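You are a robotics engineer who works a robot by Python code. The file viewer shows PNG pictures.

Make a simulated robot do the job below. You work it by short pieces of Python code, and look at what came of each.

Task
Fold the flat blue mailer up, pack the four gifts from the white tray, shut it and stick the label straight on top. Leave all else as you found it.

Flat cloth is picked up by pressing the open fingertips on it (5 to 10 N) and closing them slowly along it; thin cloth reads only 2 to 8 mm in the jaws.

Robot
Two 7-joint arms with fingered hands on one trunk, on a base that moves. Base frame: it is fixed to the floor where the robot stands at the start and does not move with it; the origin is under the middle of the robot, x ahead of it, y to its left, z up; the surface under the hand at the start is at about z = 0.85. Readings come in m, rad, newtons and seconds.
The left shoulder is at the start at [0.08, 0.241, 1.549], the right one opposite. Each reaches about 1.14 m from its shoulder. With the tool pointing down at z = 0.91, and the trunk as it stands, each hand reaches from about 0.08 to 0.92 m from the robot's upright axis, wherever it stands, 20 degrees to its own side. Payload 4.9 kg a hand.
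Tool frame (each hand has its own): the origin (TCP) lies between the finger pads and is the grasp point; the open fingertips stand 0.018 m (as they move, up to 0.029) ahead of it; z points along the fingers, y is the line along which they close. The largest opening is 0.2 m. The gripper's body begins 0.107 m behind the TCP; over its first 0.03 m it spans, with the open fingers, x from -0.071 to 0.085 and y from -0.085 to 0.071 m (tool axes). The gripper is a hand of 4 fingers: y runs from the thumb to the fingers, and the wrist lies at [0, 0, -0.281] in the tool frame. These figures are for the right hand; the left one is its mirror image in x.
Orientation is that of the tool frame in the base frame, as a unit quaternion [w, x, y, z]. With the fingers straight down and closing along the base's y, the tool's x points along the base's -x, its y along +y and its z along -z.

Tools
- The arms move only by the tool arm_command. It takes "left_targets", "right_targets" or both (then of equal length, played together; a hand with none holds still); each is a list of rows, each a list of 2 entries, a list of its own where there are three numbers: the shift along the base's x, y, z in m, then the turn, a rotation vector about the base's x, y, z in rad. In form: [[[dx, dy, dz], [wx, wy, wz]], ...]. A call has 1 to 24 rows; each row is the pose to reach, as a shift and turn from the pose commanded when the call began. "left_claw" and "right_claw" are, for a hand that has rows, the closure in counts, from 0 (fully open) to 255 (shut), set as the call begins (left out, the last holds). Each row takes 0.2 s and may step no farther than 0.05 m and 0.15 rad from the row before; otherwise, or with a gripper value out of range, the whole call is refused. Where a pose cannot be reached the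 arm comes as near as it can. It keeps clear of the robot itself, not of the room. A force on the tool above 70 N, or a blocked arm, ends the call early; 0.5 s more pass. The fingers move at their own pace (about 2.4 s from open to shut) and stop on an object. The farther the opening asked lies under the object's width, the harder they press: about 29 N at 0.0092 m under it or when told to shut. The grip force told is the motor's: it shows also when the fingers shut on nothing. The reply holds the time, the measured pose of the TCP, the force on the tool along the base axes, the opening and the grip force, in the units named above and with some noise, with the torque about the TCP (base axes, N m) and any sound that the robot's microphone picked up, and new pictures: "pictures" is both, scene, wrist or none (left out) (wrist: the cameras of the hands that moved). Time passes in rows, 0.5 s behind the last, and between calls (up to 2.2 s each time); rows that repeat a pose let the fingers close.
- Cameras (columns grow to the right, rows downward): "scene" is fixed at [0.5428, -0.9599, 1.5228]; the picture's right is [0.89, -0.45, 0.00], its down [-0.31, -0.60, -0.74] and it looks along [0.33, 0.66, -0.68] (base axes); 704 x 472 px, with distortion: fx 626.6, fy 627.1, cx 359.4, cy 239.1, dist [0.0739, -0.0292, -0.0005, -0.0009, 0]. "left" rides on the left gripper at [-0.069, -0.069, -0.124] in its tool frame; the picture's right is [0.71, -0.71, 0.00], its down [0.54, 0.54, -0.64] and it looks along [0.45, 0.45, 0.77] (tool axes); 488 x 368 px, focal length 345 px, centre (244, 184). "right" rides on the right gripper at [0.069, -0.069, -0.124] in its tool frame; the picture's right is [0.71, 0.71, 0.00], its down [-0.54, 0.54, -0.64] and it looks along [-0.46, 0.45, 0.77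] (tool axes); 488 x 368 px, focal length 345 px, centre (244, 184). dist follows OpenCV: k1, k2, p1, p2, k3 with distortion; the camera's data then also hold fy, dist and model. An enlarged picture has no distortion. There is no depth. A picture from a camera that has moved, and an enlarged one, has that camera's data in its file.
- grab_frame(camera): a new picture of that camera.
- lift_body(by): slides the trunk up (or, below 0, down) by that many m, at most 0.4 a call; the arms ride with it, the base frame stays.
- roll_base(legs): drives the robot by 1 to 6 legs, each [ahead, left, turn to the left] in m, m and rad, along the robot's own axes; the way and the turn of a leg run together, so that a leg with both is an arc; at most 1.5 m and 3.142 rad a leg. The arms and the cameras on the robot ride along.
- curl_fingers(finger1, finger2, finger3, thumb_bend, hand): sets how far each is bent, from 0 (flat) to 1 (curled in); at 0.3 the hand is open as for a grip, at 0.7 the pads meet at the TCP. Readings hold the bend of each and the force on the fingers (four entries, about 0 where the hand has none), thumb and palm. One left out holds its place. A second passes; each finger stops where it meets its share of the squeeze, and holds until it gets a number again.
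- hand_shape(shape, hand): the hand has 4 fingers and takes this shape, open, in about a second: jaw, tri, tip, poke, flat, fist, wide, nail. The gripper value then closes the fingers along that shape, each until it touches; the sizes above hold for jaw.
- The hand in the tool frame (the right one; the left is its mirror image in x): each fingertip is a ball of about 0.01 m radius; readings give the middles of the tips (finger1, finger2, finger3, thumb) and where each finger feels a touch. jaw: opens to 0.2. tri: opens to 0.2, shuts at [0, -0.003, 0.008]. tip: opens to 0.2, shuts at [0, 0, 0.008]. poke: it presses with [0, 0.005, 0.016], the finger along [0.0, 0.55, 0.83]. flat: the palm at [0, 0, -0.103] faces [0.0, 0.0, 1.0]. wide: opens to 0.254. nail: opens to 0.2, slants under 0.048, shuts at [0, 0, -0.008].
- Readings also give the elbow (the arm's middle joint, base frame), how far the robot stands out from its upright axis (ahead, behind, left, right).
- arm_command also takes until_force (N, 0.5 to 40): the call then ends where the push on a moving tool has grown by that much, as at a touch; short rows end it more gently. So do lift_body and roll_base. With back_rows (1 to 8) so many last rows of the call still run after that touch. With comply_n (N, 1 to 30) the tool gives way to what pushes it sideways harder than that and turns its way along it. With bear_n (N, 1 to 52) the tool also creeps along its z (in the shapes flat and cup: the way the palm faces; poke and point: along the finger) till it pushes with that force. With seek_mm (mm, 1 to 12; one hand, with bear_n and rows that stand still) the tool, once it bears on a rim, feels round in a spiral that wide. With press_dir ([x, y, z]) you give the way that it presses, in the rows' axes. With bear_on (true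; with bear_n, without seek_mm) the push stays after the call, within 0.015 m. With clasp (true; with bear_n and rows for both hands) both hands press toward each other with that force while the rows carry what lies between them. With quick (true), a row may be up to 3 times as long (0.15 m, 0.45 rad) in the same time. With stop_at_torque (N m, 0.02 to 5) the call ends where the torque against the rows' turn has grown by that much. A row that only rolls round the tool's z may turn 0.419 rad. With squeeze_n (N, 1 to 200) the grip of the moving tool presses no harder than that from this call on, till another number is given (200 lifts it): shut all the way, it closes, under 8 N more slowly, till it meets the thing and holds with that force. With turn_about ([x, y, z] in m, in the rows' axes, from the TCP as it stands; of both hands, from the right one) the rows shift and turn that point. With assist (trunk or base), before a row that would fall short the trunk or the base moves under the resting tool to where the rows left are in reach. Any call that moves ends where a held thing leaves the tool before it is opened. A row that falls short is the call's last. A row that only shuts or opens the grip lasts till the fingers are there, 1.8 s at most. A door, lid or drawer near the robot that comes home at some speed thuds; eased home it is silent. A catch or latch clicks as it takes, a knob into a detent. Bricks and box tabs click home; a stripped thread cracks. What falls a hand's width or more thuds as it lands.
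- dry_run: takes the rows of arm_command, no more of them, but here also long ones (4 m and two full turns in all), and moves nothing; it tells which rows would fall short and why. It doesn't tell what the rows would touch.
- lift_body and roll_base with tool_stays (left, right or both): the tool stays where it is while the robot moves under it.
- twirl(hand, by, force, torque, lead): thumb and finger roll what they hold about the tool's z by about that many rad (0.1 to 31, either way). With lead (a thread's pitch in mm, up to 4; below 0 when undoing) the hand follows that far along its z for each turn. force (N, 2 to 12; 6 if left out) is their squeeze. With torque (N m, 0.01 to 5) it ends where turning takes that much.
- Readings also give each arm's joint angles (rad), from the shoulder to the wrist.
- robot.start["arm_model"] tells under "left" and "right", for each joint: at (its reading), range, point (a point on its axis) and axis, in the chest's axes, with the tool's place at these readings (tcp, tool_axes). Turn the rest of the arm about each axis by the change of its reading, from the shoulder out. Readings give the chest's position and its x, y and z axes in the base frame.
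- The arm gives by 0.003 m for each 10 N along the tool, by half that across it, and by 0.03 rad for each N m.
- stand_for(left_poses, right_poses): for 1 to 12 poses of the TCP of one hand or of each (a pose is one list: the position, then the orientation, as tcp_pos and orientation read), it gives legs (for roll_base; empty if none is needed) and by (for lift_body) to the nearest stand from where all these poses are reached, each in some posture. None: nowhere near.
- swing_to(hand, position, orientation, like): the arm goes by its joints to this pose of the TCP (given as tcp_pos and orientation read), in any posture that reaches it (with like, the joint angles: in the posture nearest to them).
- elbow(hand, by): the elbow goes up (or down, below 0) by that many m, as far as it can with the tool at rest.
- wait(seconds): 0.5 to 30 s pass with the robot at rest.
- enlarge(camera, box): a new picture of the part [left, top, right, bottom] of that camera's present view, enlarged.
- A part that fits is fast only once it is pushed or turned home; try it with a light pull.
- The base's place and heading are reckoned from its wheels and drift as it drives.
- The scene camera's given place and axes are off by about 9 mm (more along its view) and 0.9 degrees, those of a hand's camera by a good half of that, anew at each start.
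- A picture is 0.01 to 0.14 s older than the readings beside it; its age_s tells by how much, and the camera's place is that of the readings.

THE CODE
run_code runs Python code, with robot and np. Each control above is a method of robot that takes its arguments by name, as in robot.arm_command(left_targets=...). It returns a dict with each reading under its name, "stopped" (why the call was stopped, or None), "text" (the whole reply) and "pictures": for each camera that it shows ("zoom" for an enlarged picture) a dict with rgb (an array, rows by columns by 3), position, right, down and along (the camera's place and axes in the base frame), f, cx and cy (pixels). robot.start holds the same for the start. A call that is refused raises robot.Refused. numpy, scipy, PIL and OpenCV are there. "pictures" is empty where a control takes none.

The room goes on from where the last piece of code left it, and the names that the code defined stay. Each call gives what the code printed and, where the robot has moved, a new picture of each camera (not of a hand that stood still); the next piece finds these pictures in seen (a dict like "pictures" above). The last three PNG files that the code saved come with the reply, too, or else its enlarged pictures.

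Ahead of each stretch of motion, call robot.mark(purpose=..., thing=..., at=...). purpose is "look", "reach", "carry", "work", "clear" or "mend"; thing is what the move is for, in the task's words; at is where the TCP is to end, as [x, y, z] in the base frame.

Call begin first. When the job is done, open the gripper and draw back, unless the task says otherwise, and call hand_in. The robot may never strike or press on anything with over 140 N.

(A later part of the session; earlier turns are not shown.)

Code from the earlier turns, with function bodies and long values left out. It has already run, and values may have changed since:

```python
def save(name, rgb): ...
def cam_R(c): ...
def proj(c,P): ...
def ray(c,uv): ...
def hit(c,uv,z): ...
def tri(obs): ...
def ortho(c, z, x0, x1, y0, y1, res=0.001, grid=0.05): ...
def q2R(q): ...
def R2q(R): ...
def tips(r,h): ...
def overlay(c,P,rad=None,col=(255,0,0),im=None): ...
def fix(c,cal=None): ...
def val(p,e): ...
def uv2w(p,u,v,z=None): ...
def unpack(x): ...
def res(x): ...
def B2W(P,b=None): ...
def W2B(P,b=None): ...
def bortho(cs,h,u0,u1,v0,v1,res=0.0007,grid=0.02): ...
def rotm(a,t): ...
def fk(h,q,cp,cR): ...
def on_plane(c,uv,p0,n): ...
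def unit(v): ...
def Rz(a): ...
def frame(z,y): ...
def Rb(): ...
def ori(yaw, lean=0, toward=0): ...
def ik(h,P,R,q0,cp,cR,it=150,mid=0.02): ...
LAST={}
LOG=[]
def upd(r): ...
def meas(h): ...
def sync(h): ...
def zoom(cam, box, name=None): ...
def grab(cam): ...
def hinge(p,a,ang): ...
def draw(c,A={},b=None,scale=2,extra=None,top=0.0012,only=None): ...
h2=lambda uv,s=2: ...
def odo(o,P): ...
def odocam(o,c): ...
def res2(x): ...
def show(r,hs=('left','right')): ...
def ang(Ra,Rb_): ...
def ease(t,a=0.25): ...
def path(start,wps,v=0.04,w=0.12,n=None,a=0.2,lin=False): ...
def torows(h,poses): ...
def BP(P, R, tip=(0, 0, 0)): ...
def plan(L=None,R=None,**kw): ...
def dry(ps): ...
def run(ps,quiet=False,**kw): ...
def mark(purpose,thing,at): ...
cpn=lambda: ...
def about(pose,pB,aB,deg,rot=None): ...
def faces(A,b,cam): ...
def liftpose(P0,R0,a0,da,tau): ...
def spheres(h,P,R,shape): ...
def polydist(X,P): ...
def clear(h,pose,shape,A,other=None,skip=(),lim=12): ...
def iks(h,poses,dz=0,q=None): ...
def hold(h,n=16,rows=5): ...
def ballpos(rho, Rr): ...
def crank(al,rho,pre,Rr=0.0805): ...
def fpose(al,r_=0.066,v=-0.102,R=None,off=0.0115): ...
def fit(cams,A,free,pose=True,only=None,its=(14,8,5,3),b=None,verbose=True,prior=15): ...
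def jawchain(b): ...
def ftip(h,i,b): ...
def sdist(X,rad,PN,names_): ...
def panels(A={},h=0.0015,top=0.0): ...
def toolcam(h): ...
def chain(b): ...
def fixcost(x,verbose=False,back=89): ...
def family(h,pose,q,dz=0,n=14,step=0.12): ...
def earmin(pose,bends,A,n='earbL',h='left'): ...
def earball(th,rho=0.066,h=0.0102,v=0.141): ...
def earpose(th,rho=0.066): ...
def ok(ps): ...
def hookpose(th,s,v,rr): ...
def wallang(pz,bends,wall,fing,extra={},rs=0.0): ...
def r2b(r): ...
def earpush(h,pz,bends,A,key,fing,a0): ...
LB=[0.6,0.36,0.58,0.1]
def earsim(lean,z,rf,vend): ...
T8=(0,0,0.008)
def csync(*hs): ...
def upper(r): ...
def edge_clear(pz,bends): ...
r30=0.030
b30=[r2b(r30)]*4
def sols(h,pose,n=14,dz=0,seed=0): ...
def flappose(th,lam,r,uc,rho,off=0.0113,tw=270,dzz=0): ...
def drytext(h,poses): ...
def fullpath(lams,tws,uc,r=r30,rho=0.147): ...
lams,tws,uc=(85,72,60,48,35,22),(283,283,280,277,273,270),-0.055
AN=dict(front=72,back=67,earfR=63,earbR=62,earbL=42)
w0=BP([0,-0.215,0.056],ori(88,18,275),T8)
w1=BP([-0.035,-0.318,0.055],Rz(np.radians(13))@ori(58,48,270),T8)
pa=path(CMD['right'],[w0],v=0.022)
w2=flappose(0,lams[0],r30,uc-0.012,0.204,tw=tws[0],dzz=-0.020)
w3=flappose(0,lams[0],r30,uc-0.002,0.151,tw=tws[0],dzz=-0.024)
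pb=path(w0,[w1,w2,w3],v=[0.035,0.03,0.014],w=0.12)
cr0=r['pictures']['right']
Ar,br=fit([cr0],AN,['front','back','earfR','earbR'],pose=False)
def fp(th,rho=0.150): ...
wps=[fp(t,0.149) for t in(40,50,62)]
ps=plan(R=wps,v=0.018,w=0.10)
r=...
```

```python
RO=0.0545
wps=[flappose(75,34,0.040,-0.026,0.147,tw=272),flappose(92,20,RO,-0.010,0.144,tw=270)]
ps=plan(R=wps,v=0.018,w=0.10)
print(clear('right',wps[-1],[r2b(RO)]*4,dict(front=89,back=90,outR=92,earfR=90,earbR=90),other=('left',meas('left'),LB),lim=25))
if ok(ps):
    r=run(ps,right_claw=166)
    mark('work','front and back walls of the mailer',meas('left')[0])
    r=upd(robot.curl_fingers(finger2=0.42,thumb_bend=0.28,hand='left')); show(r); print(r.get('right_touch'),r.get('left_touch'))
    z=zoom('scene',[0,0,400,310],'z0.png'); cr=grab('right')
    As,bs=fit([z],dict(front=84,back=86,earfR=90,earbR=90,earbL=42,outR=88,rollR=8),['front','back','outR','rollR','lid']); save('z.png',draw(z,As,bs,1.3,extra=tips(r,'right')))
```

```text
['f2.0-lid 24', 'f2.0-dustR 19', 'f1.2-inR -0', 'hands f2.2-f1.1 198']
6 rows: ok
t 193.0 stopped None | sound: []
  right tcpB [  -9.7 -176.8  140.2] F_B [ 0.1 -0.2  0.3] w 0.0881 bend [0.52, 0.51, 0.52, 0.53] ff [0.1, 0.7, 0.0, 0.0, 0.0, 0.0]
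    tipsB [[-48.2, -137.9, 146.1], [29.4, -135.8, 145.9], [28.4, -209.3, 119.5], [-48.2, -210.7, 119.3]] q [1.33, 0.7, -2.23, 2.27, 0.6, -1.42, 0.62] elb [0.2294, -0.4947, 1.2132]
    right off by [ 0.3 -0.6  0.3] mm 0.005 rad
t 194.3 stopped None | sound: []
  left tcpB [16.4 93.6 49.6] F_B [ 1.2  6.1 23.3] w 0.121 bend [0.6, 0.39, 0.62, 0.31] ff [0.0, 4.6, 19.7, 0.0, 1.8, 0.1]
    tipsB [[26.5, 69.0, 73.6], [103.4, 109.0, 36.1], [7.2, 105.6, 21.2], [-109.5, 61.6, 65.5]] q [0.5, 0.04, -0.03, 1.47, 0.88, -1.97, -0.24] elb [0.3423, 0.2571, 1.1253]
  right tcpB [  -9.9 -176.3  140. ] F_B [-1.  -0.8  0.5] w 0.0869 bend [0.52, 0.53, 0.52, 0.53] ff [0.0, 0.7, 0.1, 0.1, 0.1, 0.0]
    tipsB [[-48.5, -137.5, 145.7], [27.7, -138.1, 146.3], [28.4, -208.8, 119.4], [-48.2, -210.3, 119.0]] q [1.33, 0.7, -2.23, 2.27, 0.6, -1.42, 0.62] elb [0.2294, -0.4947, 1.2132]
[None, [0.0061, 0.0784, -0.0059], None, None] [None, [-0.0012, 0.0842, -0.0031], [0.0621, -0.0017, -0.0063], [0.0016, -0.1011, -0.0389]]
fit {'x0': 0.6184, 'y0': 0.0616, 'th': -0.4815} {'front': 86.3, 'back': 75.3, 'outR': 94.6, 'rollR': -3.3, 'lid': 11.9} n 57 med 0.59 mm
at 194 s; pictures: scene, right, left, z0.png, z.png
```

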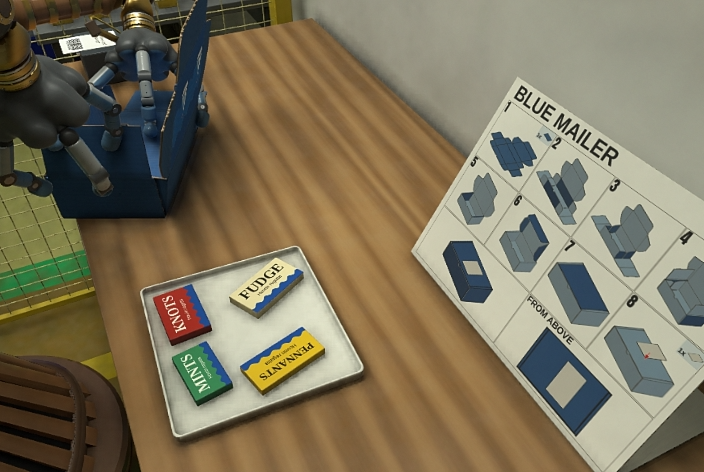

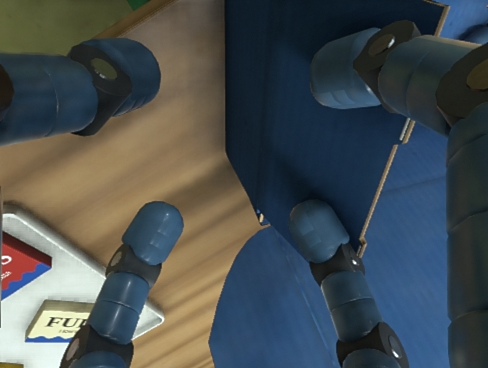

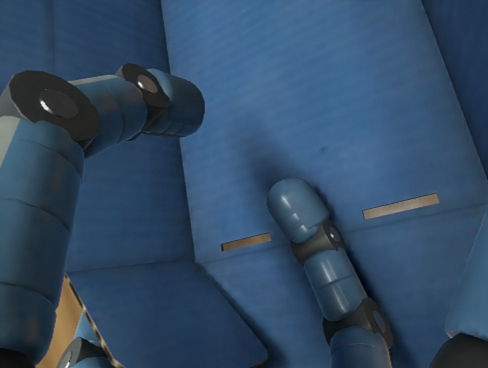

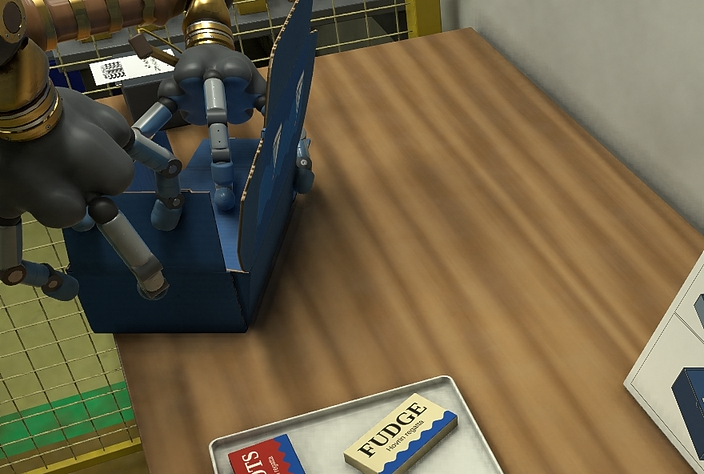

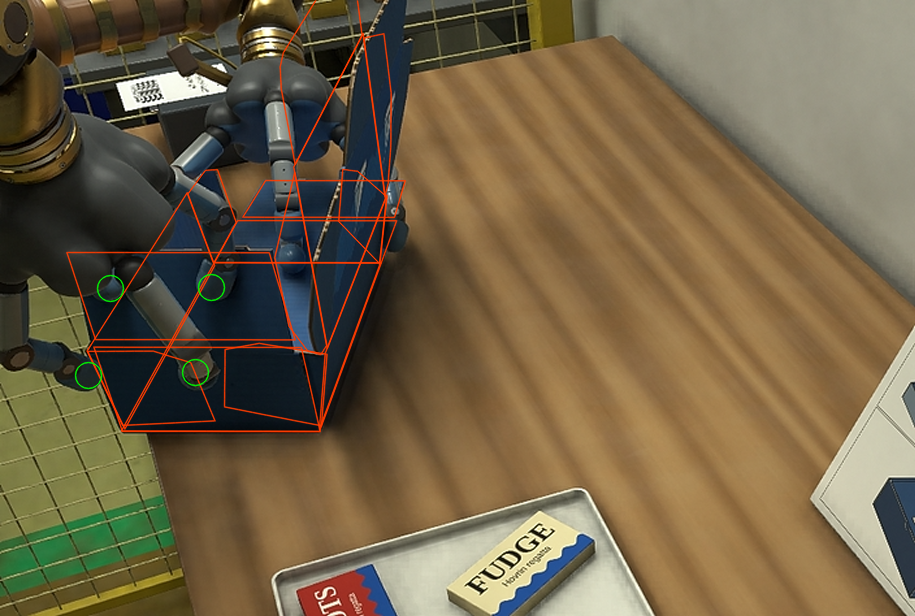

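```python
r=upd(robot.wait(seconds=1.0)); show(r,('left',)); print(r['left_fingertips'],r.get('left_touch'),r.get('left_still pressing with'))
z=zoom('scene',[0,0,400,310],'z0.png')
As,bs=fit([z],dict(front=84,back=80,earfR=90,earbR=90,earbL=42,outR=92,rollR=4),['front','back','outR','rollR']); save('z.png',draw(z,As,bs,1.3,extra=tips(r,'right')))
```

```text
t 195.4 stopped None | sound: []
  left tcpB [15.7 93.4 49.4] F_B [ 0.3  2.4 19.9] w 0.1201 bend [0.6, 0.39, 0.62, 0.31] ff [0.0, 5.9, 17.5, 0.1, 0.7, 0.0]
    tipsB [[25.8, 68.8, 73.4], [102.8, 108.8, 35.9], [8.1, 105.2, 20.0], [-110.2, 61.4, 65.3]] q [0.5, 0.04, -0.03, 1.47, 0.88, -1.97, -0.24] elb [0.3384, 0.255, 1.1245]
[[-0.0349, 0.0006, 0.008], [-0.0016, 0.089, 0.009], [0.0321, -0.0009, 0.0058], [0.0002, -0.1308, -0.0031]] [None, [-0.0007, 0.0838, -0.0015], [0.061, -0.0002, -0.0051], [0.0004, -0.0995, -0.0403]] None
fit {'x0': 0.6183, 'y0': 0.0612, 'th': -0.4807} {'front': 86.1, 'back': 76.6, 'outR': 93.8, 'rollR': -0.9} n 68 med 0.70 mm
at 195 s; pictures: scene, z0.png, z.png
```

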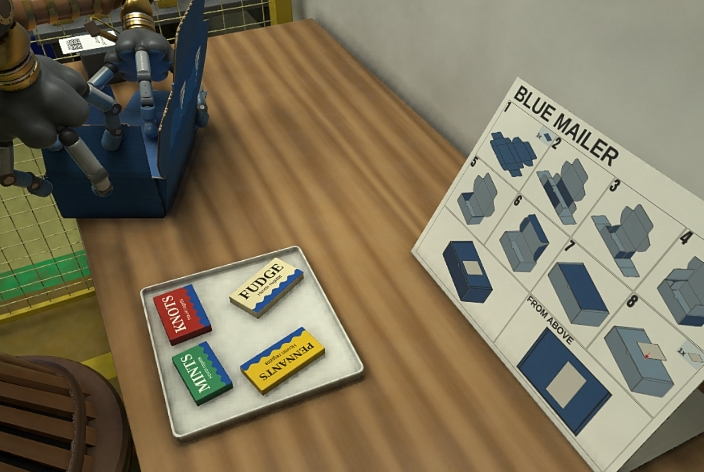

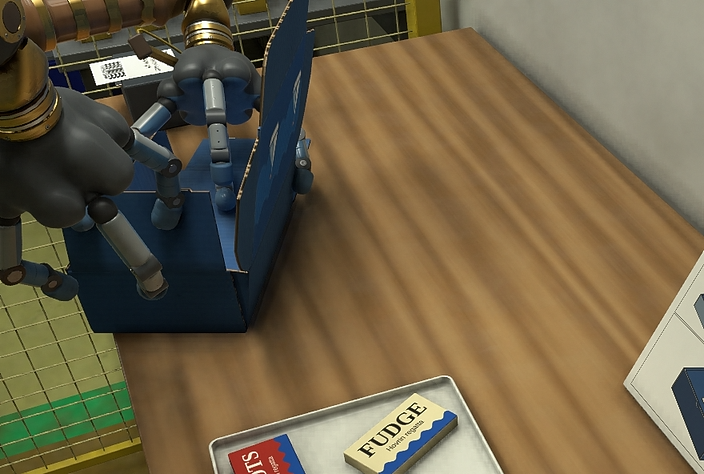

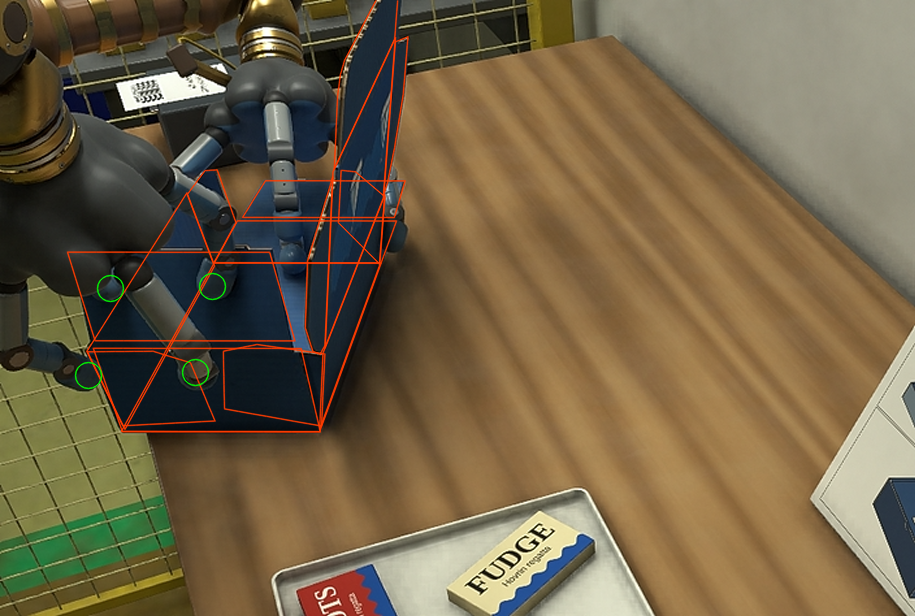

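```python
r=upd(robot.curl_fingers(finger2=0.47,hand='left')); show(r); print(r['left_fingertips'],r.get('left_touch'))
z=zoom('scene',[0,0,400,310],'z0.png')
As,bs=fit([z],dict(front=86,back=85,earfR=90,earbR=90,earbL=42,outR=92,rollR=0),['front','back','outR','rollR']); save('z.png',draw(z,As,bs,1.3,extra=tips(r,'right')))
```

```text
t 196.8 stopped None | sound: []
  left tcpB [17.  93.8 49.1] F_B [ 3.6  5.9 18.6] w 0.1201 bend [0.6, 0.4, 0.63, 0.31] ff [0.0, 6.7, 17.1, 0.1, 0.8, 0.1]
    tipsB [[27.1, 69.3, 73.2], [99.6, 107.6, 36.6], [10.3, 105.4, 22.5], [-108.8, 61.0, 63.9]] q [0.5, 0.04, -0.03, 1.47, 0.89, -1.96, -0.25] elb [0.3421, 0.2552, 1.1256]
  right tcpB [  -9.1 -176.8  140.4] F_B [-0.8 -0.5 -0.5] w 0.0875 bend [0.52, 0.52, 0.52, 0.53] ff [0.0, 0.7, 0.0, 0.0, 0.0, 0.0]
    tipsB [[-47.7, -138.0, 146.1], [29.4, -136.6, 145.8], [29.2, -209.3, 119.8], [-47.4, -210.8, 119.4]] q [1.33, 0.7, -2.23, 2.27, 0.6, -1.42, 0.62] elb [0.2321, -0.4966, 1.2103]
[[-0.0349, 0.0006, 0.008], [-0.0019, 0.0841, 0.0092], [0.0295, -0.0006, 0.0044], [0.0003, -0.1309, -0.002]] [None, [-0.0007, 0.0785, 0.0051], [0.0597, -0.0002, -0.0061], [0.0009, -0.0983, -0.0429]]
fit {'x0': 0.6173, 'y0': 0.0609, 'th': -0.4852} {'front': 87.3, 'back': 83.3, 'outR': 94.7, 'rollR': -0.5} n 53 med 0.46 mm
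at 197 s; pictures: scene, z0.png, z.png
```

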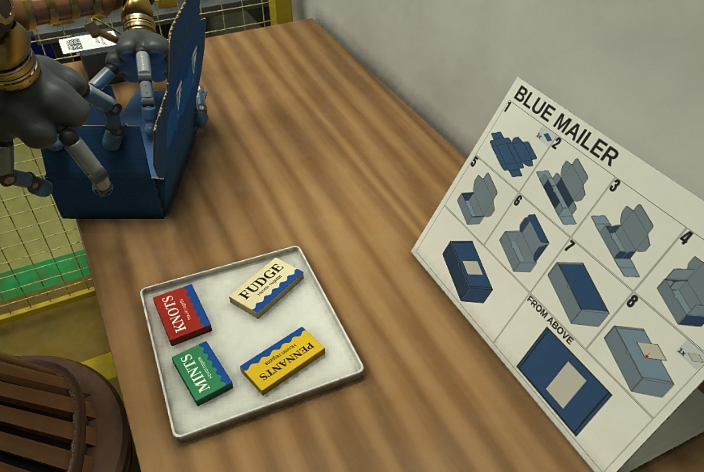

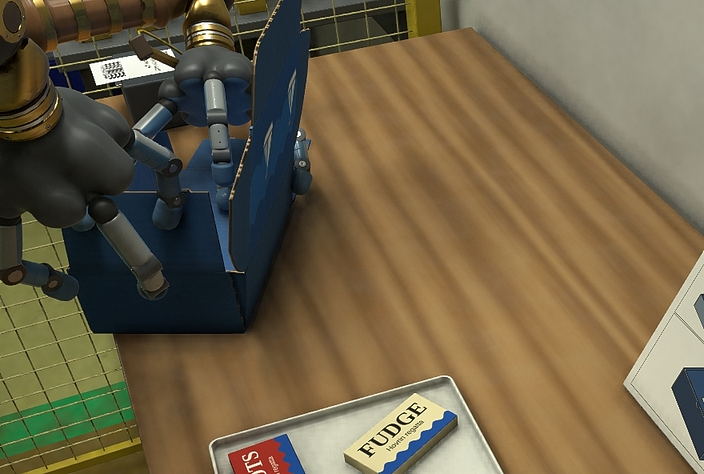

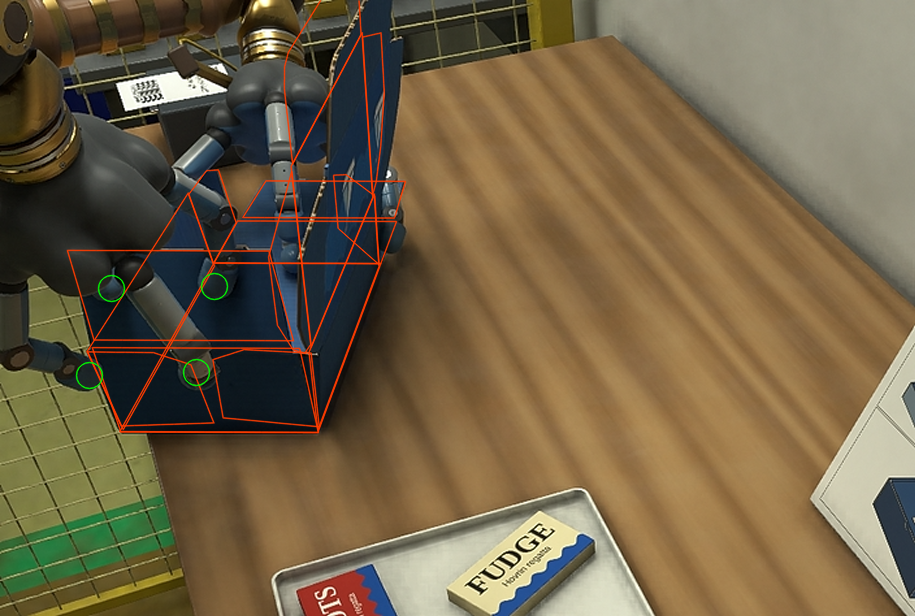

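```python
cr=grab('right'); z=zoom('scene',[0,60,260,260],'z0.png')
A0=dict(front=87,back=80,earfR=90,earbR=90,earbL=42,outR=94,rollR=0)
BX=dict(x0=0.6178,y0=0.0610,th=-0.483)
Pm,Rm=meas('right'); print('touch',W2B(Pm+Rm@np.array(LAST['right_touch'][1]))*1e3)
ex=B2W(np.array([[0,0,0.3]]))
save('r.png',draw(cr,A0,BX,2,only=['outR','inR','back','dustR','lid','front']))
save('z.png',draw(z,A0,BX,1.3))
```

```text
touch [  34.8414 -121.936   143.7942]
at 197 s; pictures: z0.png, r.png, z.png
```

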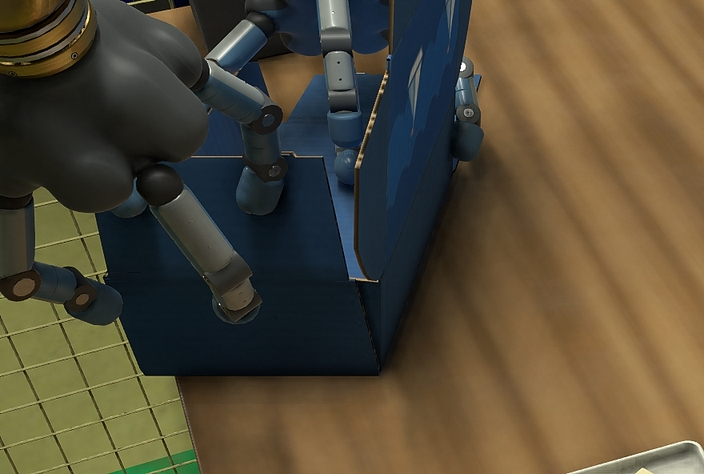

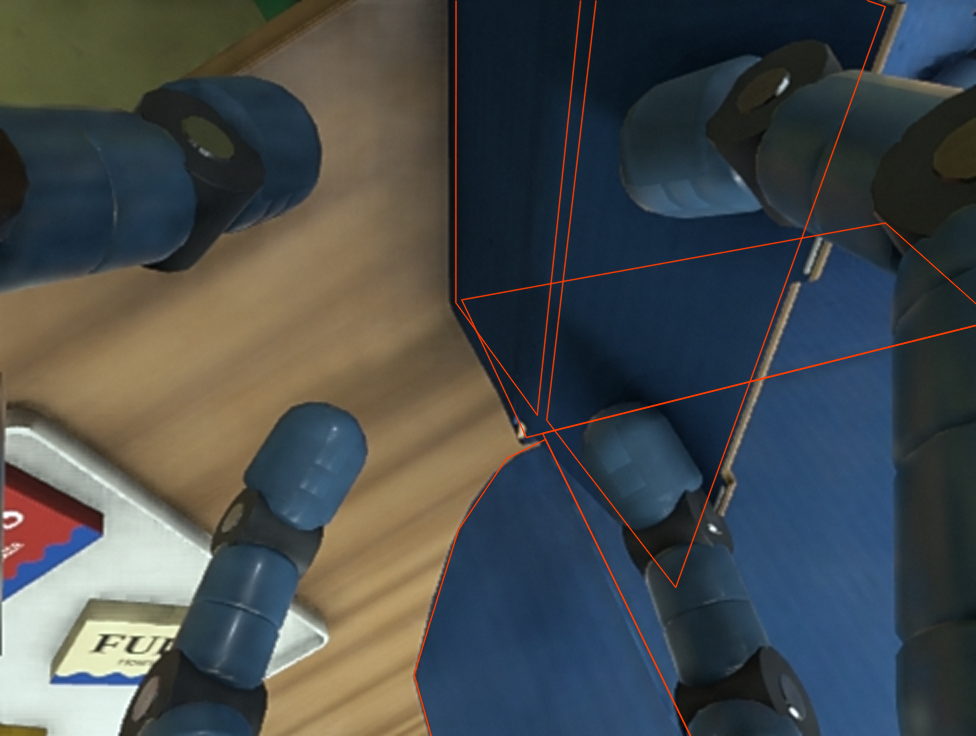

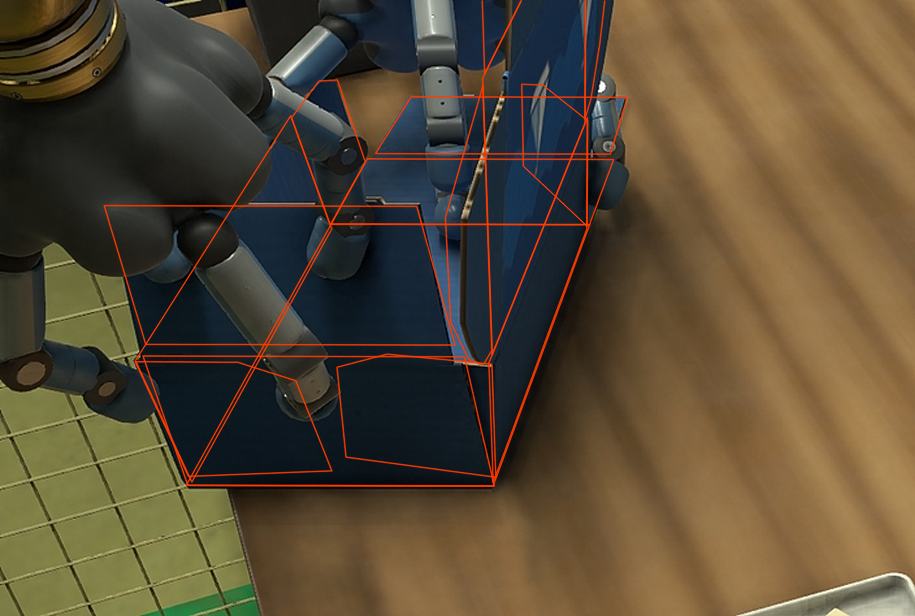

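```python
def innerball(be,d,s=-1):
    b_=np.radians(be); h2=np.array([-0.1305+0.007*np.sin(b_/2),0.0828+0.007*np.cos(b_/2)])
    p=h2+d*np.array([np.sin(b_),np.cos(b_)])+0.0113*np.array([-np.cos(b_),np.sin(b_)]); return p
def rollpose(be,d,lam,r,uc=-0.006):
    p=innerball(be,d); tipm=(np.array([r,0,0.008])+np.array([0,r,0.008]))/2
    return BP([uc,p[0],p[1]],ori(45,lam,270),tipm)
RO=0.0537
seqA=[(20,0.056,18),(45,0.056,15),(70,0.055,13),(90,0.054,11),(114,0.054,9)]
for be,d,lam in seqA:
    pz=rollpose(be,d,lam,RO)
    print(be,(W2B(np.array([pz[0]+pz[1]@ftip('right',i,r2b(RO)) for i in (0,2)]))*1e3).round().tolist(),clear('right',pz,[r2b(RO)]*4,dict(front=88,back=88,outR=90,earfR=90,earbR=90,rollR=be),other=('left',meas('left'),LB),lim=14))
ps=plan(R=[rollpose(*x,RO) for x in seqA],v=0.012,w=0.1)
if ok(ps):
    r=hold('left',20,2)
    mark('work','right inner side wall of the mailer',ps['right'][-1][0])
    r=run(ps); show(r,('left',)); print(r.get('right_touch'))
    z=zoom('scene',[0,60,260,260],'z0.png'); cr=grab('right')
    save('r.png',draw(cr,dict(A0,outR=90,rollR=114,back=83),BX,1.5,only=['outR','inR','back','dustR','lid','front']))
```

```text
20 [[-44.0, -121.0, 146.0], [32.0, -193.0, 123.0]] ['f1.2-inR -1', 'hands f2.2-f1.1 186']
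45 [[-44.0, -96.0, 137.0], [32.0, -170.0, 117.0]] ['f1.2-inR -1', 'hands f2.2-f1.1 160']
70 [[-44.0, -79.0, 118.0], [32.0, -153.0, 101.0]] ['f1.2-inR -1', 'hands f2.2-f1.2 138']
90 [[-44.0, -72.0, 99.0], [32.0, -146.0, 85.0]] ['f4.2-earfR 8', 'f3.2-earbR 8', 'f4.2-outR 4', 'f1.2-inR -0', 'hands f2.2-f1.2 127']
114 [[-44.0, -71.0, 75.0], [32.0, -146.0, 63.0]] ['f4.2-earfR 7', 'f3.2-earbR 7', 'f4.2-outR 3', 'f2.2-inR -0', 'hands f2.1-f1.2 121']
12 rows: ok
t 197.3 stopped None | sound: []
  left tcpB [15.5 97.5 49.3] F_B [ 1.9  4.5 20. ] w 0.1203 bend [0.6, 0.4, 0.63, 0.31] ff [0.0, 7.0, 17.8, 0.1, 0.6, 0.0]
    tipsB [[26.2, 73.4, 73.4], [98.6, 113.8, 36.9], [9.2, 108.5, 22.5], [-109.5, 61.5, 64.2]] q [0.5, 0.04, -0.03, 1.47, 0.89, -1.96, -0.24] elb [0.3416, 0.2569, 1.126]
t 200.2 stopped None | sound: []
  right tcpB [  -5.2 -107.4   76.9] F_B [ 0.4 -0.   1.4] w 0.0876 bend [0.52, 0.52, 0.52, 0.53] ff [0.0, 1.8, 0.0, 0.0, 0.0, 0.0]
    tipsB [[-44.0, -68.0, 74.5], [32.9, -68.1, 74.6], [33.0, -143.2, 62.9], [-43.6, -144.7, 62.5]] q [1.03, 0.47, -2.04, 2.01, 0.45, -1.61, 0.64] elb [0.2838, -0.3969, 1.164]
    right off by [ 0.8  2.  -0. ] mm 0.007 rad
t 200.2 stopped None | sound: []
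  left tcpB [15.1 97.4 47.7] F_B [ 1.7  4.1 18.9] w 0.1208 bend [0.6, 0.42, 0.64, 0.31] ff [0.0, 6.1, 15.6, 0.0, 1.5, 0.1]
    tipsB [[25.7, 73.3, 71.9], [94.0, 113.1, 36.1], [7.0, 108.4, 23.2], [-110.7, 62.4, 64.1]] q [0.5, 0.04, -0.03, 1.47, 0.89, -1.96, -0.25] elb [0.3384, 0.258, 1.1235]
[None, [-0.0058, 0.0536, 0.0202], None, None]
at 201 s; pictures: scene, right, z0.png, r.png
```

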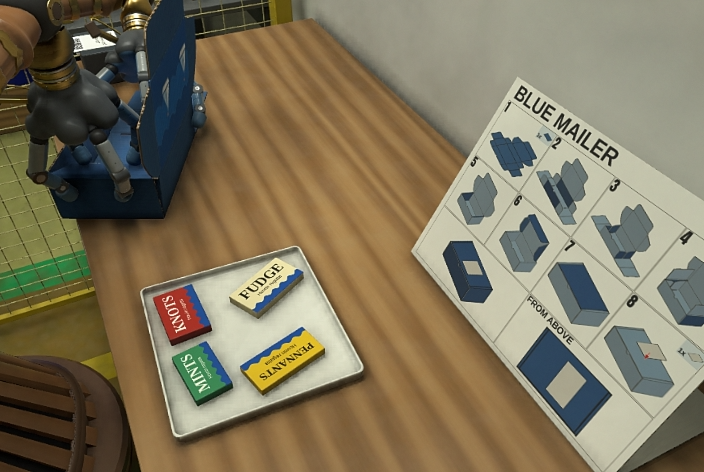

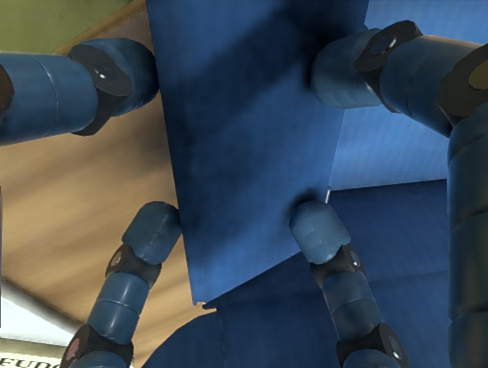

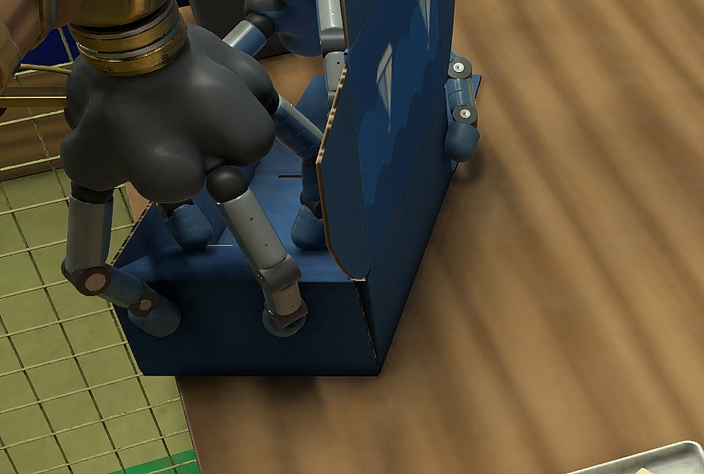

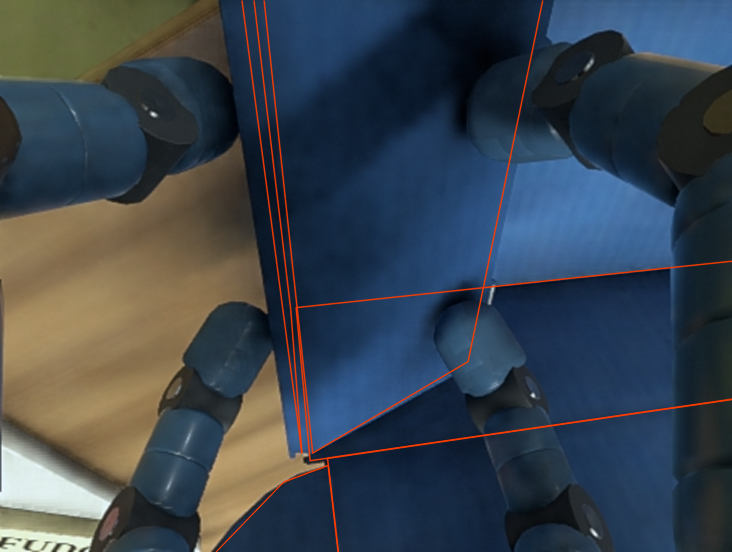

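```python
rB=0.044
pB=[rollpose(130,0.054,7,0.049,uc=-0.005),rollpose(146,0.054,5,rB,uc=-0.004)]
ps=plan(R=pB,v=0.009)
PC=BP([-0.003,-0.1280,0.031],ori(45,1,270),T8)
pc=path(pB[-1],[PC],n=6)
if ok({'right':ps['right']+pc}):
    r=run(ps,right_claw=187); print(r.get('right_touch'))
    r=run({'right':pc+[PC]*3},right_claw=255,squeeze_n=12); show(r,('left',)); print(r.get('right_touch'))
    print([l for l in r['text'].split('\n') if not l.startswith(('left_','right_'))])
    z=zoom('scene',[0,60,260,260],'z0.png'); cl=grab('left')
```

```text
10 rows: ok
t 201.7 stopped None | sound: []
  right tcpB [  -3.6 -116.1   52.7] F_B [-0.1  1.5  1.6] w 0.0712 bend [0.58, 0.58, 0.59, 0.56] ff [1.0, 1.1, 0.3, 0.0, 0.0, 0.0]
    tipsB [[-31.4, -86.9, 49.0], [25.0, -87.3, 48.3], [24.5, -143.5, 44.2], [-32.2, -145.3, 43.9]] q [0.98, 0.45, -2.01, 1.94, 0.43, -1.64, 0.64] elb [0.2909, -0.3877, 1.1594]
    right off by [ 0.4 -0.2  1. ] mm 0.007 rad
[[0.0382, -0.005, 0.0165], [-0.0052, 0.0372, 0.0173], None, None]
t 204.0 stopped None | sound: []
  right tcpB [  -4.1 -126.3   39. ] F_B [-0.5  7.4  0.7] w 0.0593 bend [0.62, 0.62, 0.66, 0.59] ff [3.7, 3.0, 0.3, 0.1, 0.0, 0.1]
    tipsB [[-25.4, -102.2, 35.9], [17.1, -102.1, 35.2], [15.4, -144.1, 36.7], [-24.9, -147.3, 36.2]] q [0.95, 0.45, -2.0, 1.9, 0.42, -1.67, 0.63] elb [0.2982, -0.3805, 1.1581]
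    right off by [-1.1  1.9  0. ] mm 0.008 rad
t 204.0 stopped None | sound: []
  left tcpB [14.8 96.5 47. ] F_B [ 1.6  1.  19.2] w 0.1202 bend [0.6, 0.42, 0.64, 0.31] ff [0.1, 6.3, 17.3, 0.1, 0.9, 0.0]
    tipsB [[25.4, 72.4, 71.3], [93.1, 110.6, 36.2], [7.6, 107.5, 21.6], [-110.3, 60.6, 62.3]] q [0.5, 0.04, -0.03, 1.46, 0.89, -1.96, -0.24] elb [0.3384, 0.258, 1.1235]
[[0.0276, -0.0036, 0.0142], [-0.0042, 0.0277, 0.0132], None, None]
['t: 204.0', "right joints allow a turn about the tool's z of: [2.618, -4.712]", 'trunk travel left (down, up): [-0.587, 0.253]', 'robot x, y, heading: [0.1554, 0.0213, -0.204]', 'stands out: [0.596, 0.3, 0.52, 0.443]', 'chest position: [0.1599, 0.0185, 1.569]', 'chest axes: [[0.9803, -0.1974, -0.002], [0.1974, 0.9803, -0.0006], [0.002, 0.0002, 1.0]]']
at 205 s; pictures: scene, right, z0.png
```

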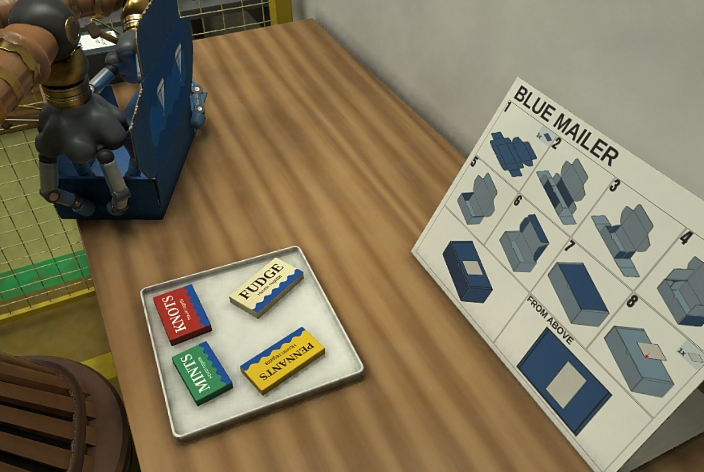

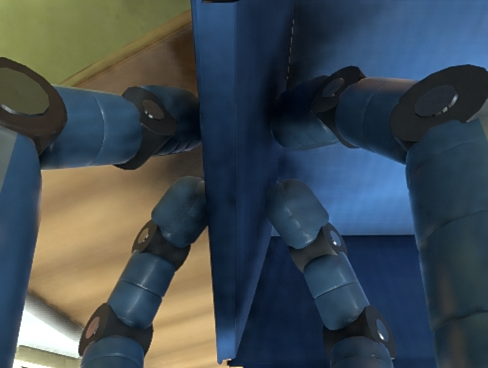

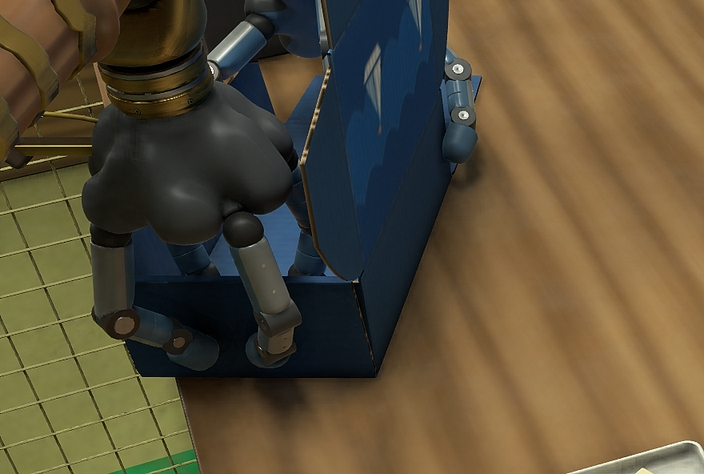

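```python
r=run({'right':[PC]*2},right_claw=255,squeeze_n=14); show(r,('left',)); print(r.get('right_touch'))
print([l for l in r['text'].split('\n') if not l.startswith(('left_','right_'))][:3])
zoom('right',[130,0,370,260],'zr.png'); z=zoom('scene',[0,60,260,260],'z0.png')
```

```text
t 208.0 stopped None | sound: []
  right tcpB [  -4.1 -125.8   39. ] F_B [0.3 7.8 0.6] w 0.0584 bend [0.63, 0.63, 0.66, 0.59] ff [4.8, 4.2, 1.3, 0.0, 0.0, 0.1]
    tipsB [[-24.8, -102.4, 35.8], [16.9, -102.3, 35.4], [12.9, -143.9, 36.5], [-23.3, -145.4, 35.1]] q [0.95, 0.45, -2.0, 1.9, 0.42, -1.67, 0.63] elb [0.2915, -0.3791, 1.1601]
    right off by [-1.1  2.4  0. ] mm 0.01 rad
t 208.0 stopped None | sound: []
  left tcpB [14.8 96.5 46.9] F_B [ 1.4  0.5 18.8] w 0.1202 bend [0.6, 0.42, 0.64, 0.31] ff [0.0, 6.0, 17.3, 0.1, 0.8, 0.0]
    tipsB [[25.4, 72.4, 71.2], [93.1, 110.6, 36.1], [7.6, 107.5, 21.5], [-110.3, 60.6, 62.2]] q [0.5, 0.04, -0.03, 1.46, 0.89, -1.96, -0.24] elb [0.3384, 0.258, 1.1235]
[[0.0273, -0.0036, 0.0134], [-0.004, 0.0267, 0.0128], [-0.0188, 0.0055, 0.0023], None]
['t: 208.0', "right joints allow a turn about the tool's z of: [2.618, -4.712]", 'trunk travel left (down, up): [-0.587, 0.253]']
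at 209 s; pictures: scene, zr.png, z0.png
```

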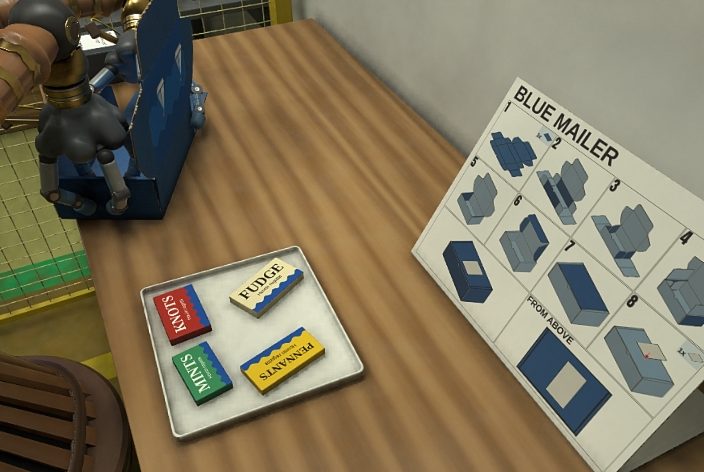

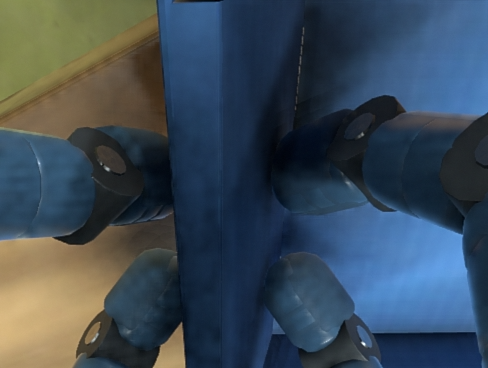

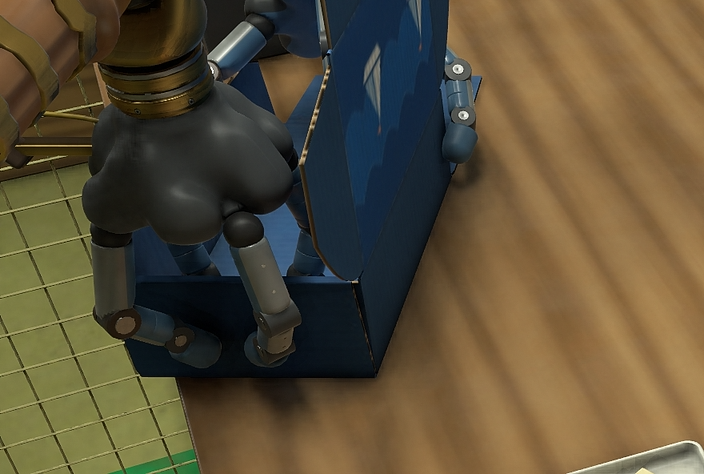

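```python
PC2=BP([-0.003,-0.1262,0.031],ori(45,1,270),T8)
r=run({'right':[PC2]*4},right_claw=255,squeeze_n=28); show(r,('left',)); print(r.get('right_touch'),r['right_gripper_force'])
print([l for l in r['text'].split('\n') if not l.startswith(('left_','right_'))][:3])
zoom('right',[130,0,370,260],'zr.png')
```

```text
t 212.4 stopped None | sound: []
  right tcpB [  -3.7 -126.6   38.8] F_B [ 1.  -0.6 -0.3] w 0.053 bend [0.71, 0.71, 0.7, 0.61] ff [7.7, 7.2, 8.7, 0.0, 5.7, 0.0]
    tipsB [[-13.1, -111.7, 41.3], [6.3, -111.9, 42.5], [8.5, -143.0, 39.4], [-19.2, -142.3, 38.8]] q [0.95, 0.45, -2.0, 1.9, 0.42, -1.67, 0.64] elb [0.2935, -0.3769, 1.1578]
    right off by [-0.7 -0.3 -0.2] mm 0.008 rad
t 212.4 stopped None | sound: []
  left tcpB [14.7 96.2 46.9] F_B [ 1.9  3.  18.9] w 0.1202 bend [0.6, 0.42, 0.64, 0.31] ff [0.0, 5.8, 17.6, 0.0, 1.0, 0.1]
    tipsB [[25.3, 72.1, 71.2], [93.1, 110.3, 36.2], [7.5, 107.3, 21.6], [-110.4, 60.4, 62.1]] q [0.5, 0.04, -0.03, 1.46, 0.89, -1.96, -0.25] elb [0.3384, 0.258, 1.1235]
[[0.0108, -0.0005, 0.0051], [-0.0012, 0.0114, 0.0036], [-0.0151, 0.0016, 0.0029], [0.0054, -0.0174, -0.0001]] 28.1
['t: 212.4', "right joints allow a turn about the tool's z of: [2.618, -4.712]", 'trunk travel left (down, up): [-0.587, 0.253]']
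at 212 s; pictures: scene, right, zr.png
```

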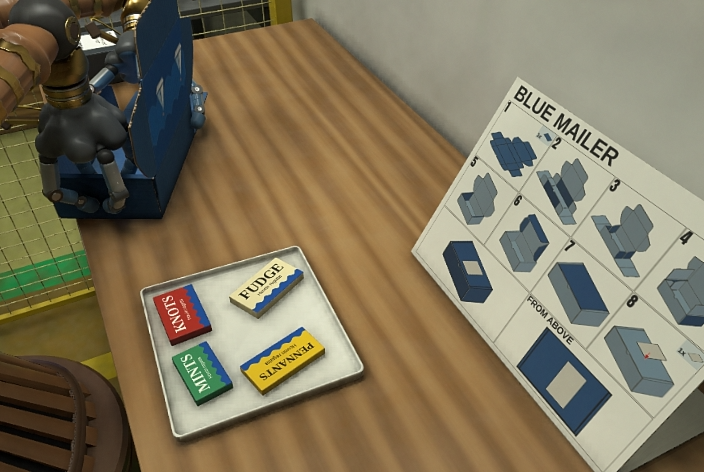

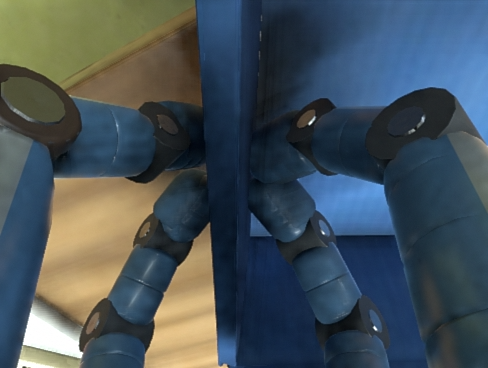

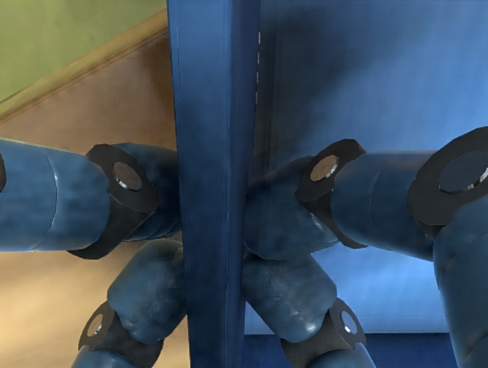

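```python
print(r['text'][-900:]); print([k for k in r.keys()])
zz=zoom('right',[190,0,330,130],'zr.png'); zl=grab('left')
print([ (x['t'],[l for l in x['text'].split('\n') if 'heard' in l or 'sound' in l or 'click' in l]) for x in LOG[-8:]])
save('zr2.png',draw(zz,dict(front=90,back=90,outR=90,rollR=180,earfR=90,earbR=90),BX,2,only=['outR','inR'],extra=None,top=0))
```

```text
rce: [0.75, 0.14, -0.15]
right_moment: [0.08, -0.06, 0.02]
right_grip_width: 0.053
right_gripper_force: 28.1
right_shape: wide
right_bend: [0.71, 0.71, 0.7, 0.61]
right_finger forces: [7.7, 7.2, 8.7, 0.0, 5.7, 0.0]
right_fingertips: [[0.0172, 0.0041, -0.0022], [0.0033, 0.0175, -0.0035], [-0.0202, -0.003, -0.001], [0.0, -0.022, -0.0002]]
right_touch: [[0.0108, -0.0005, 0.0051], [-0.0012, 0.0114, 0.0036], [-0.0151, 0.0016, 0.0029], [0.0054, -0.0174, -0.0001]]
right_joint angles: [0.946, 0.449, -1.995, 1.899, 0.415, -1.674, 0.635]
right_elbow: [0.2935, -0.3769, 1.1578]
right joints allow a turn about the tool's z of: [2.618, -4.712]
trunk travel left (down, up): [-0.587, 0.253]
robot x, y, heading: [0.1554, 0.0212, -0.204]
stands out: [0.596, 0.3, 0.519, 0.443]
chest position: [0.1595, 0.0188, 1.569]
chest axes: [[0.9803, -0.1975, -0.0019], [0.1975, 0.9803, -0.0001], [0.0019, -0.0003, 1.0]]
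['stopped', 'text', 't', 'left_tcp_pos', 'left_orientation', 'left_force', 'left_mean force', 'left_still pressing with', 'left_moment', 'left_grip_width', 'left_gripper_force', 'left_shape', 'left_bend', 'left_finger forces', 'left_fingertips', 'left_touch', 'left_joint angles', 'left_elbow', 'right_tcp_pos', 'right_orientation', 'right_force', 'right_mean force', 'right_moment', 'right_grip_width', 'right_gripper_force', 'right_shape', 'right_bend', 'right_finger forces', 'right_fingertips', 'right_touch', 'right_joint angles', 'right_elbow', "right joints allow a turn about the tool's z of", 'trunk travel left (down, up)', 'robot x, y, heading', 'stands out', 'chest position', 'chest axes', 'pictures']
[(195.4, []), (196.8, []), (197.3, []), (200.2, []), (201.7, []), (204.0, []), (208.0, []), (212.4, [])]
at 212 s; pictures: zr.png, zr2.png
```

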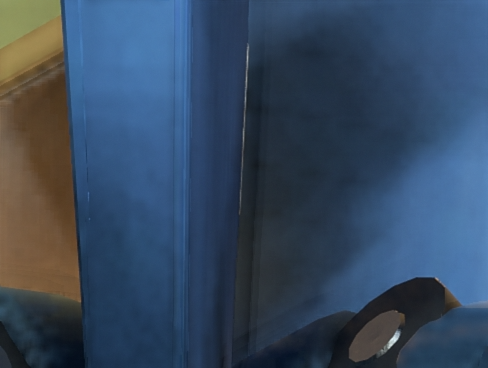

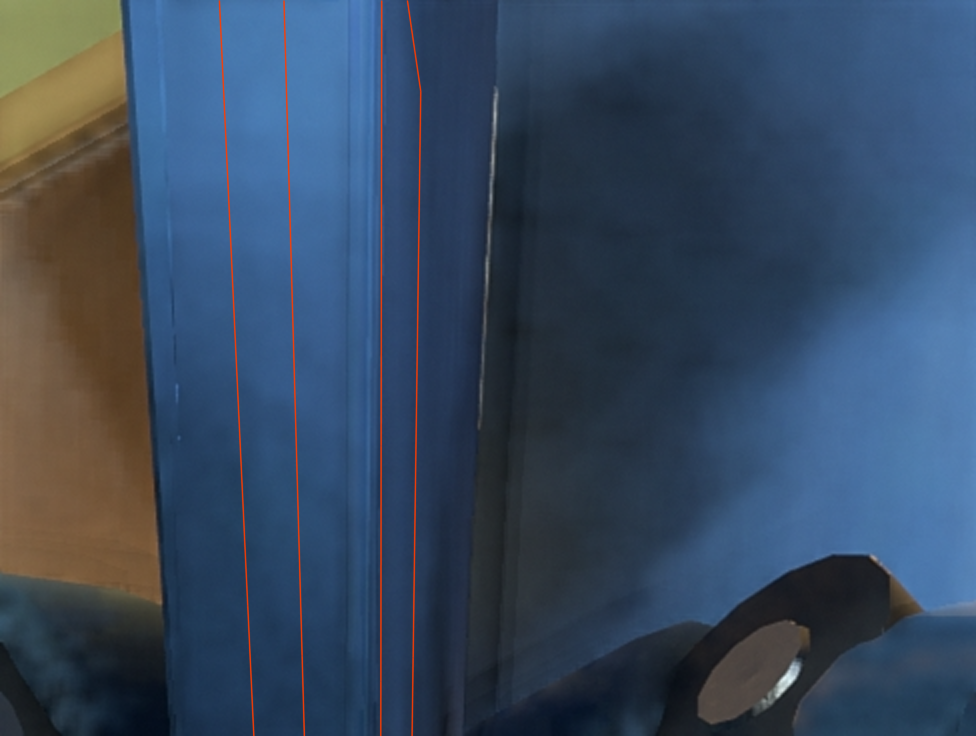

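```python
def snd(r): print('sound:',[l for l in r['text'].split('\n') if not l.startswith(('left_','right_','t:','trunk','robot x','stands','chest','right joints','left joints'))])
mark('work','tabs of the right side wall',PC2[0]-[0,0,0.01])
PD=BP([-0.003,-0.1258,0.019],ori(45,1,270),T8)
r=run({'right':path(PC2,[PD],n=5,a=0)+[PD]*2},until_force=16); snd(r); show(r,('left',)); print(r.get('right_touch'),r['right_gripper_force'],r.get('right_mean force'))
zz=zoom('right',[170,0,370,150],'zr.png')
```

```text
t 214.0 stopped stopped in row 6 (right hand): the force on the tool changed by as much as was asked; the commanded pose now lies on the row's line, as far along as the tool got | sound: []
  right tcpB [  -2.2 -127.7   36.8] F_B [-0.7 -7.3  1.5] w 0.0463 bend [0.72, 0.72, 0.71, 0.62] ff [10.7, 11.1, 11.1, 0.0, 9.7, 0.0]
    tipsB [[-10.2, -117.0, 39.5], [5.5, -117.3, 40.1], [6.3, -141.5, 37.3], [-15.3, -141.2, 36.7]] q [0.95, 0.45, -2.0, 1.89, 0.42, -1.67, 0.63] elb [0.2993, -0.3836, 1.1603]
    right off by [ 0.8 -1.8  9.8] mm 0.01 rad
sound: ["stopped in row 6 (right hand): the force on the tool changed by as much as was asked; the commanded pose now lies on the row's line, as far along as the tool got"]
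t 214.0 stopped stopped in row 6 (right hand): the force on the tool changed by as much as was asked; the commanded pose now lies on the row's line, as far along as the tool got | sound: []
  left tcpB [14.7 96.2 46.9] F_B [ 1.4  3.4 18.8] w 0.1202 bend [0.6, 0.42, 0.64, 0.31] ff [0.0, 6.3, 17.3, 0.1, 1.0, 0.1]
    tipsB [[25.3, 72.0, 71.1], [93.1, 110.1, 36.0], [7.5, 107.4, 21.6], [-110.5, 60.7, 62.3]] q [0.5, 0.04, -0.03, 1.46, 0.89, -1.96, -0.24] elb [0.3384, 0.258, 1.1235]
[[0.0083, -0.0002, -0.0015], [-0.0006, 0.0067, -0.0015], [-0.0112, 0.0014, 0.0033], [0.0056, -0.0139, -0.0001]] 27.9 None
at 214 s; pictures: scene, right, zr.png
```

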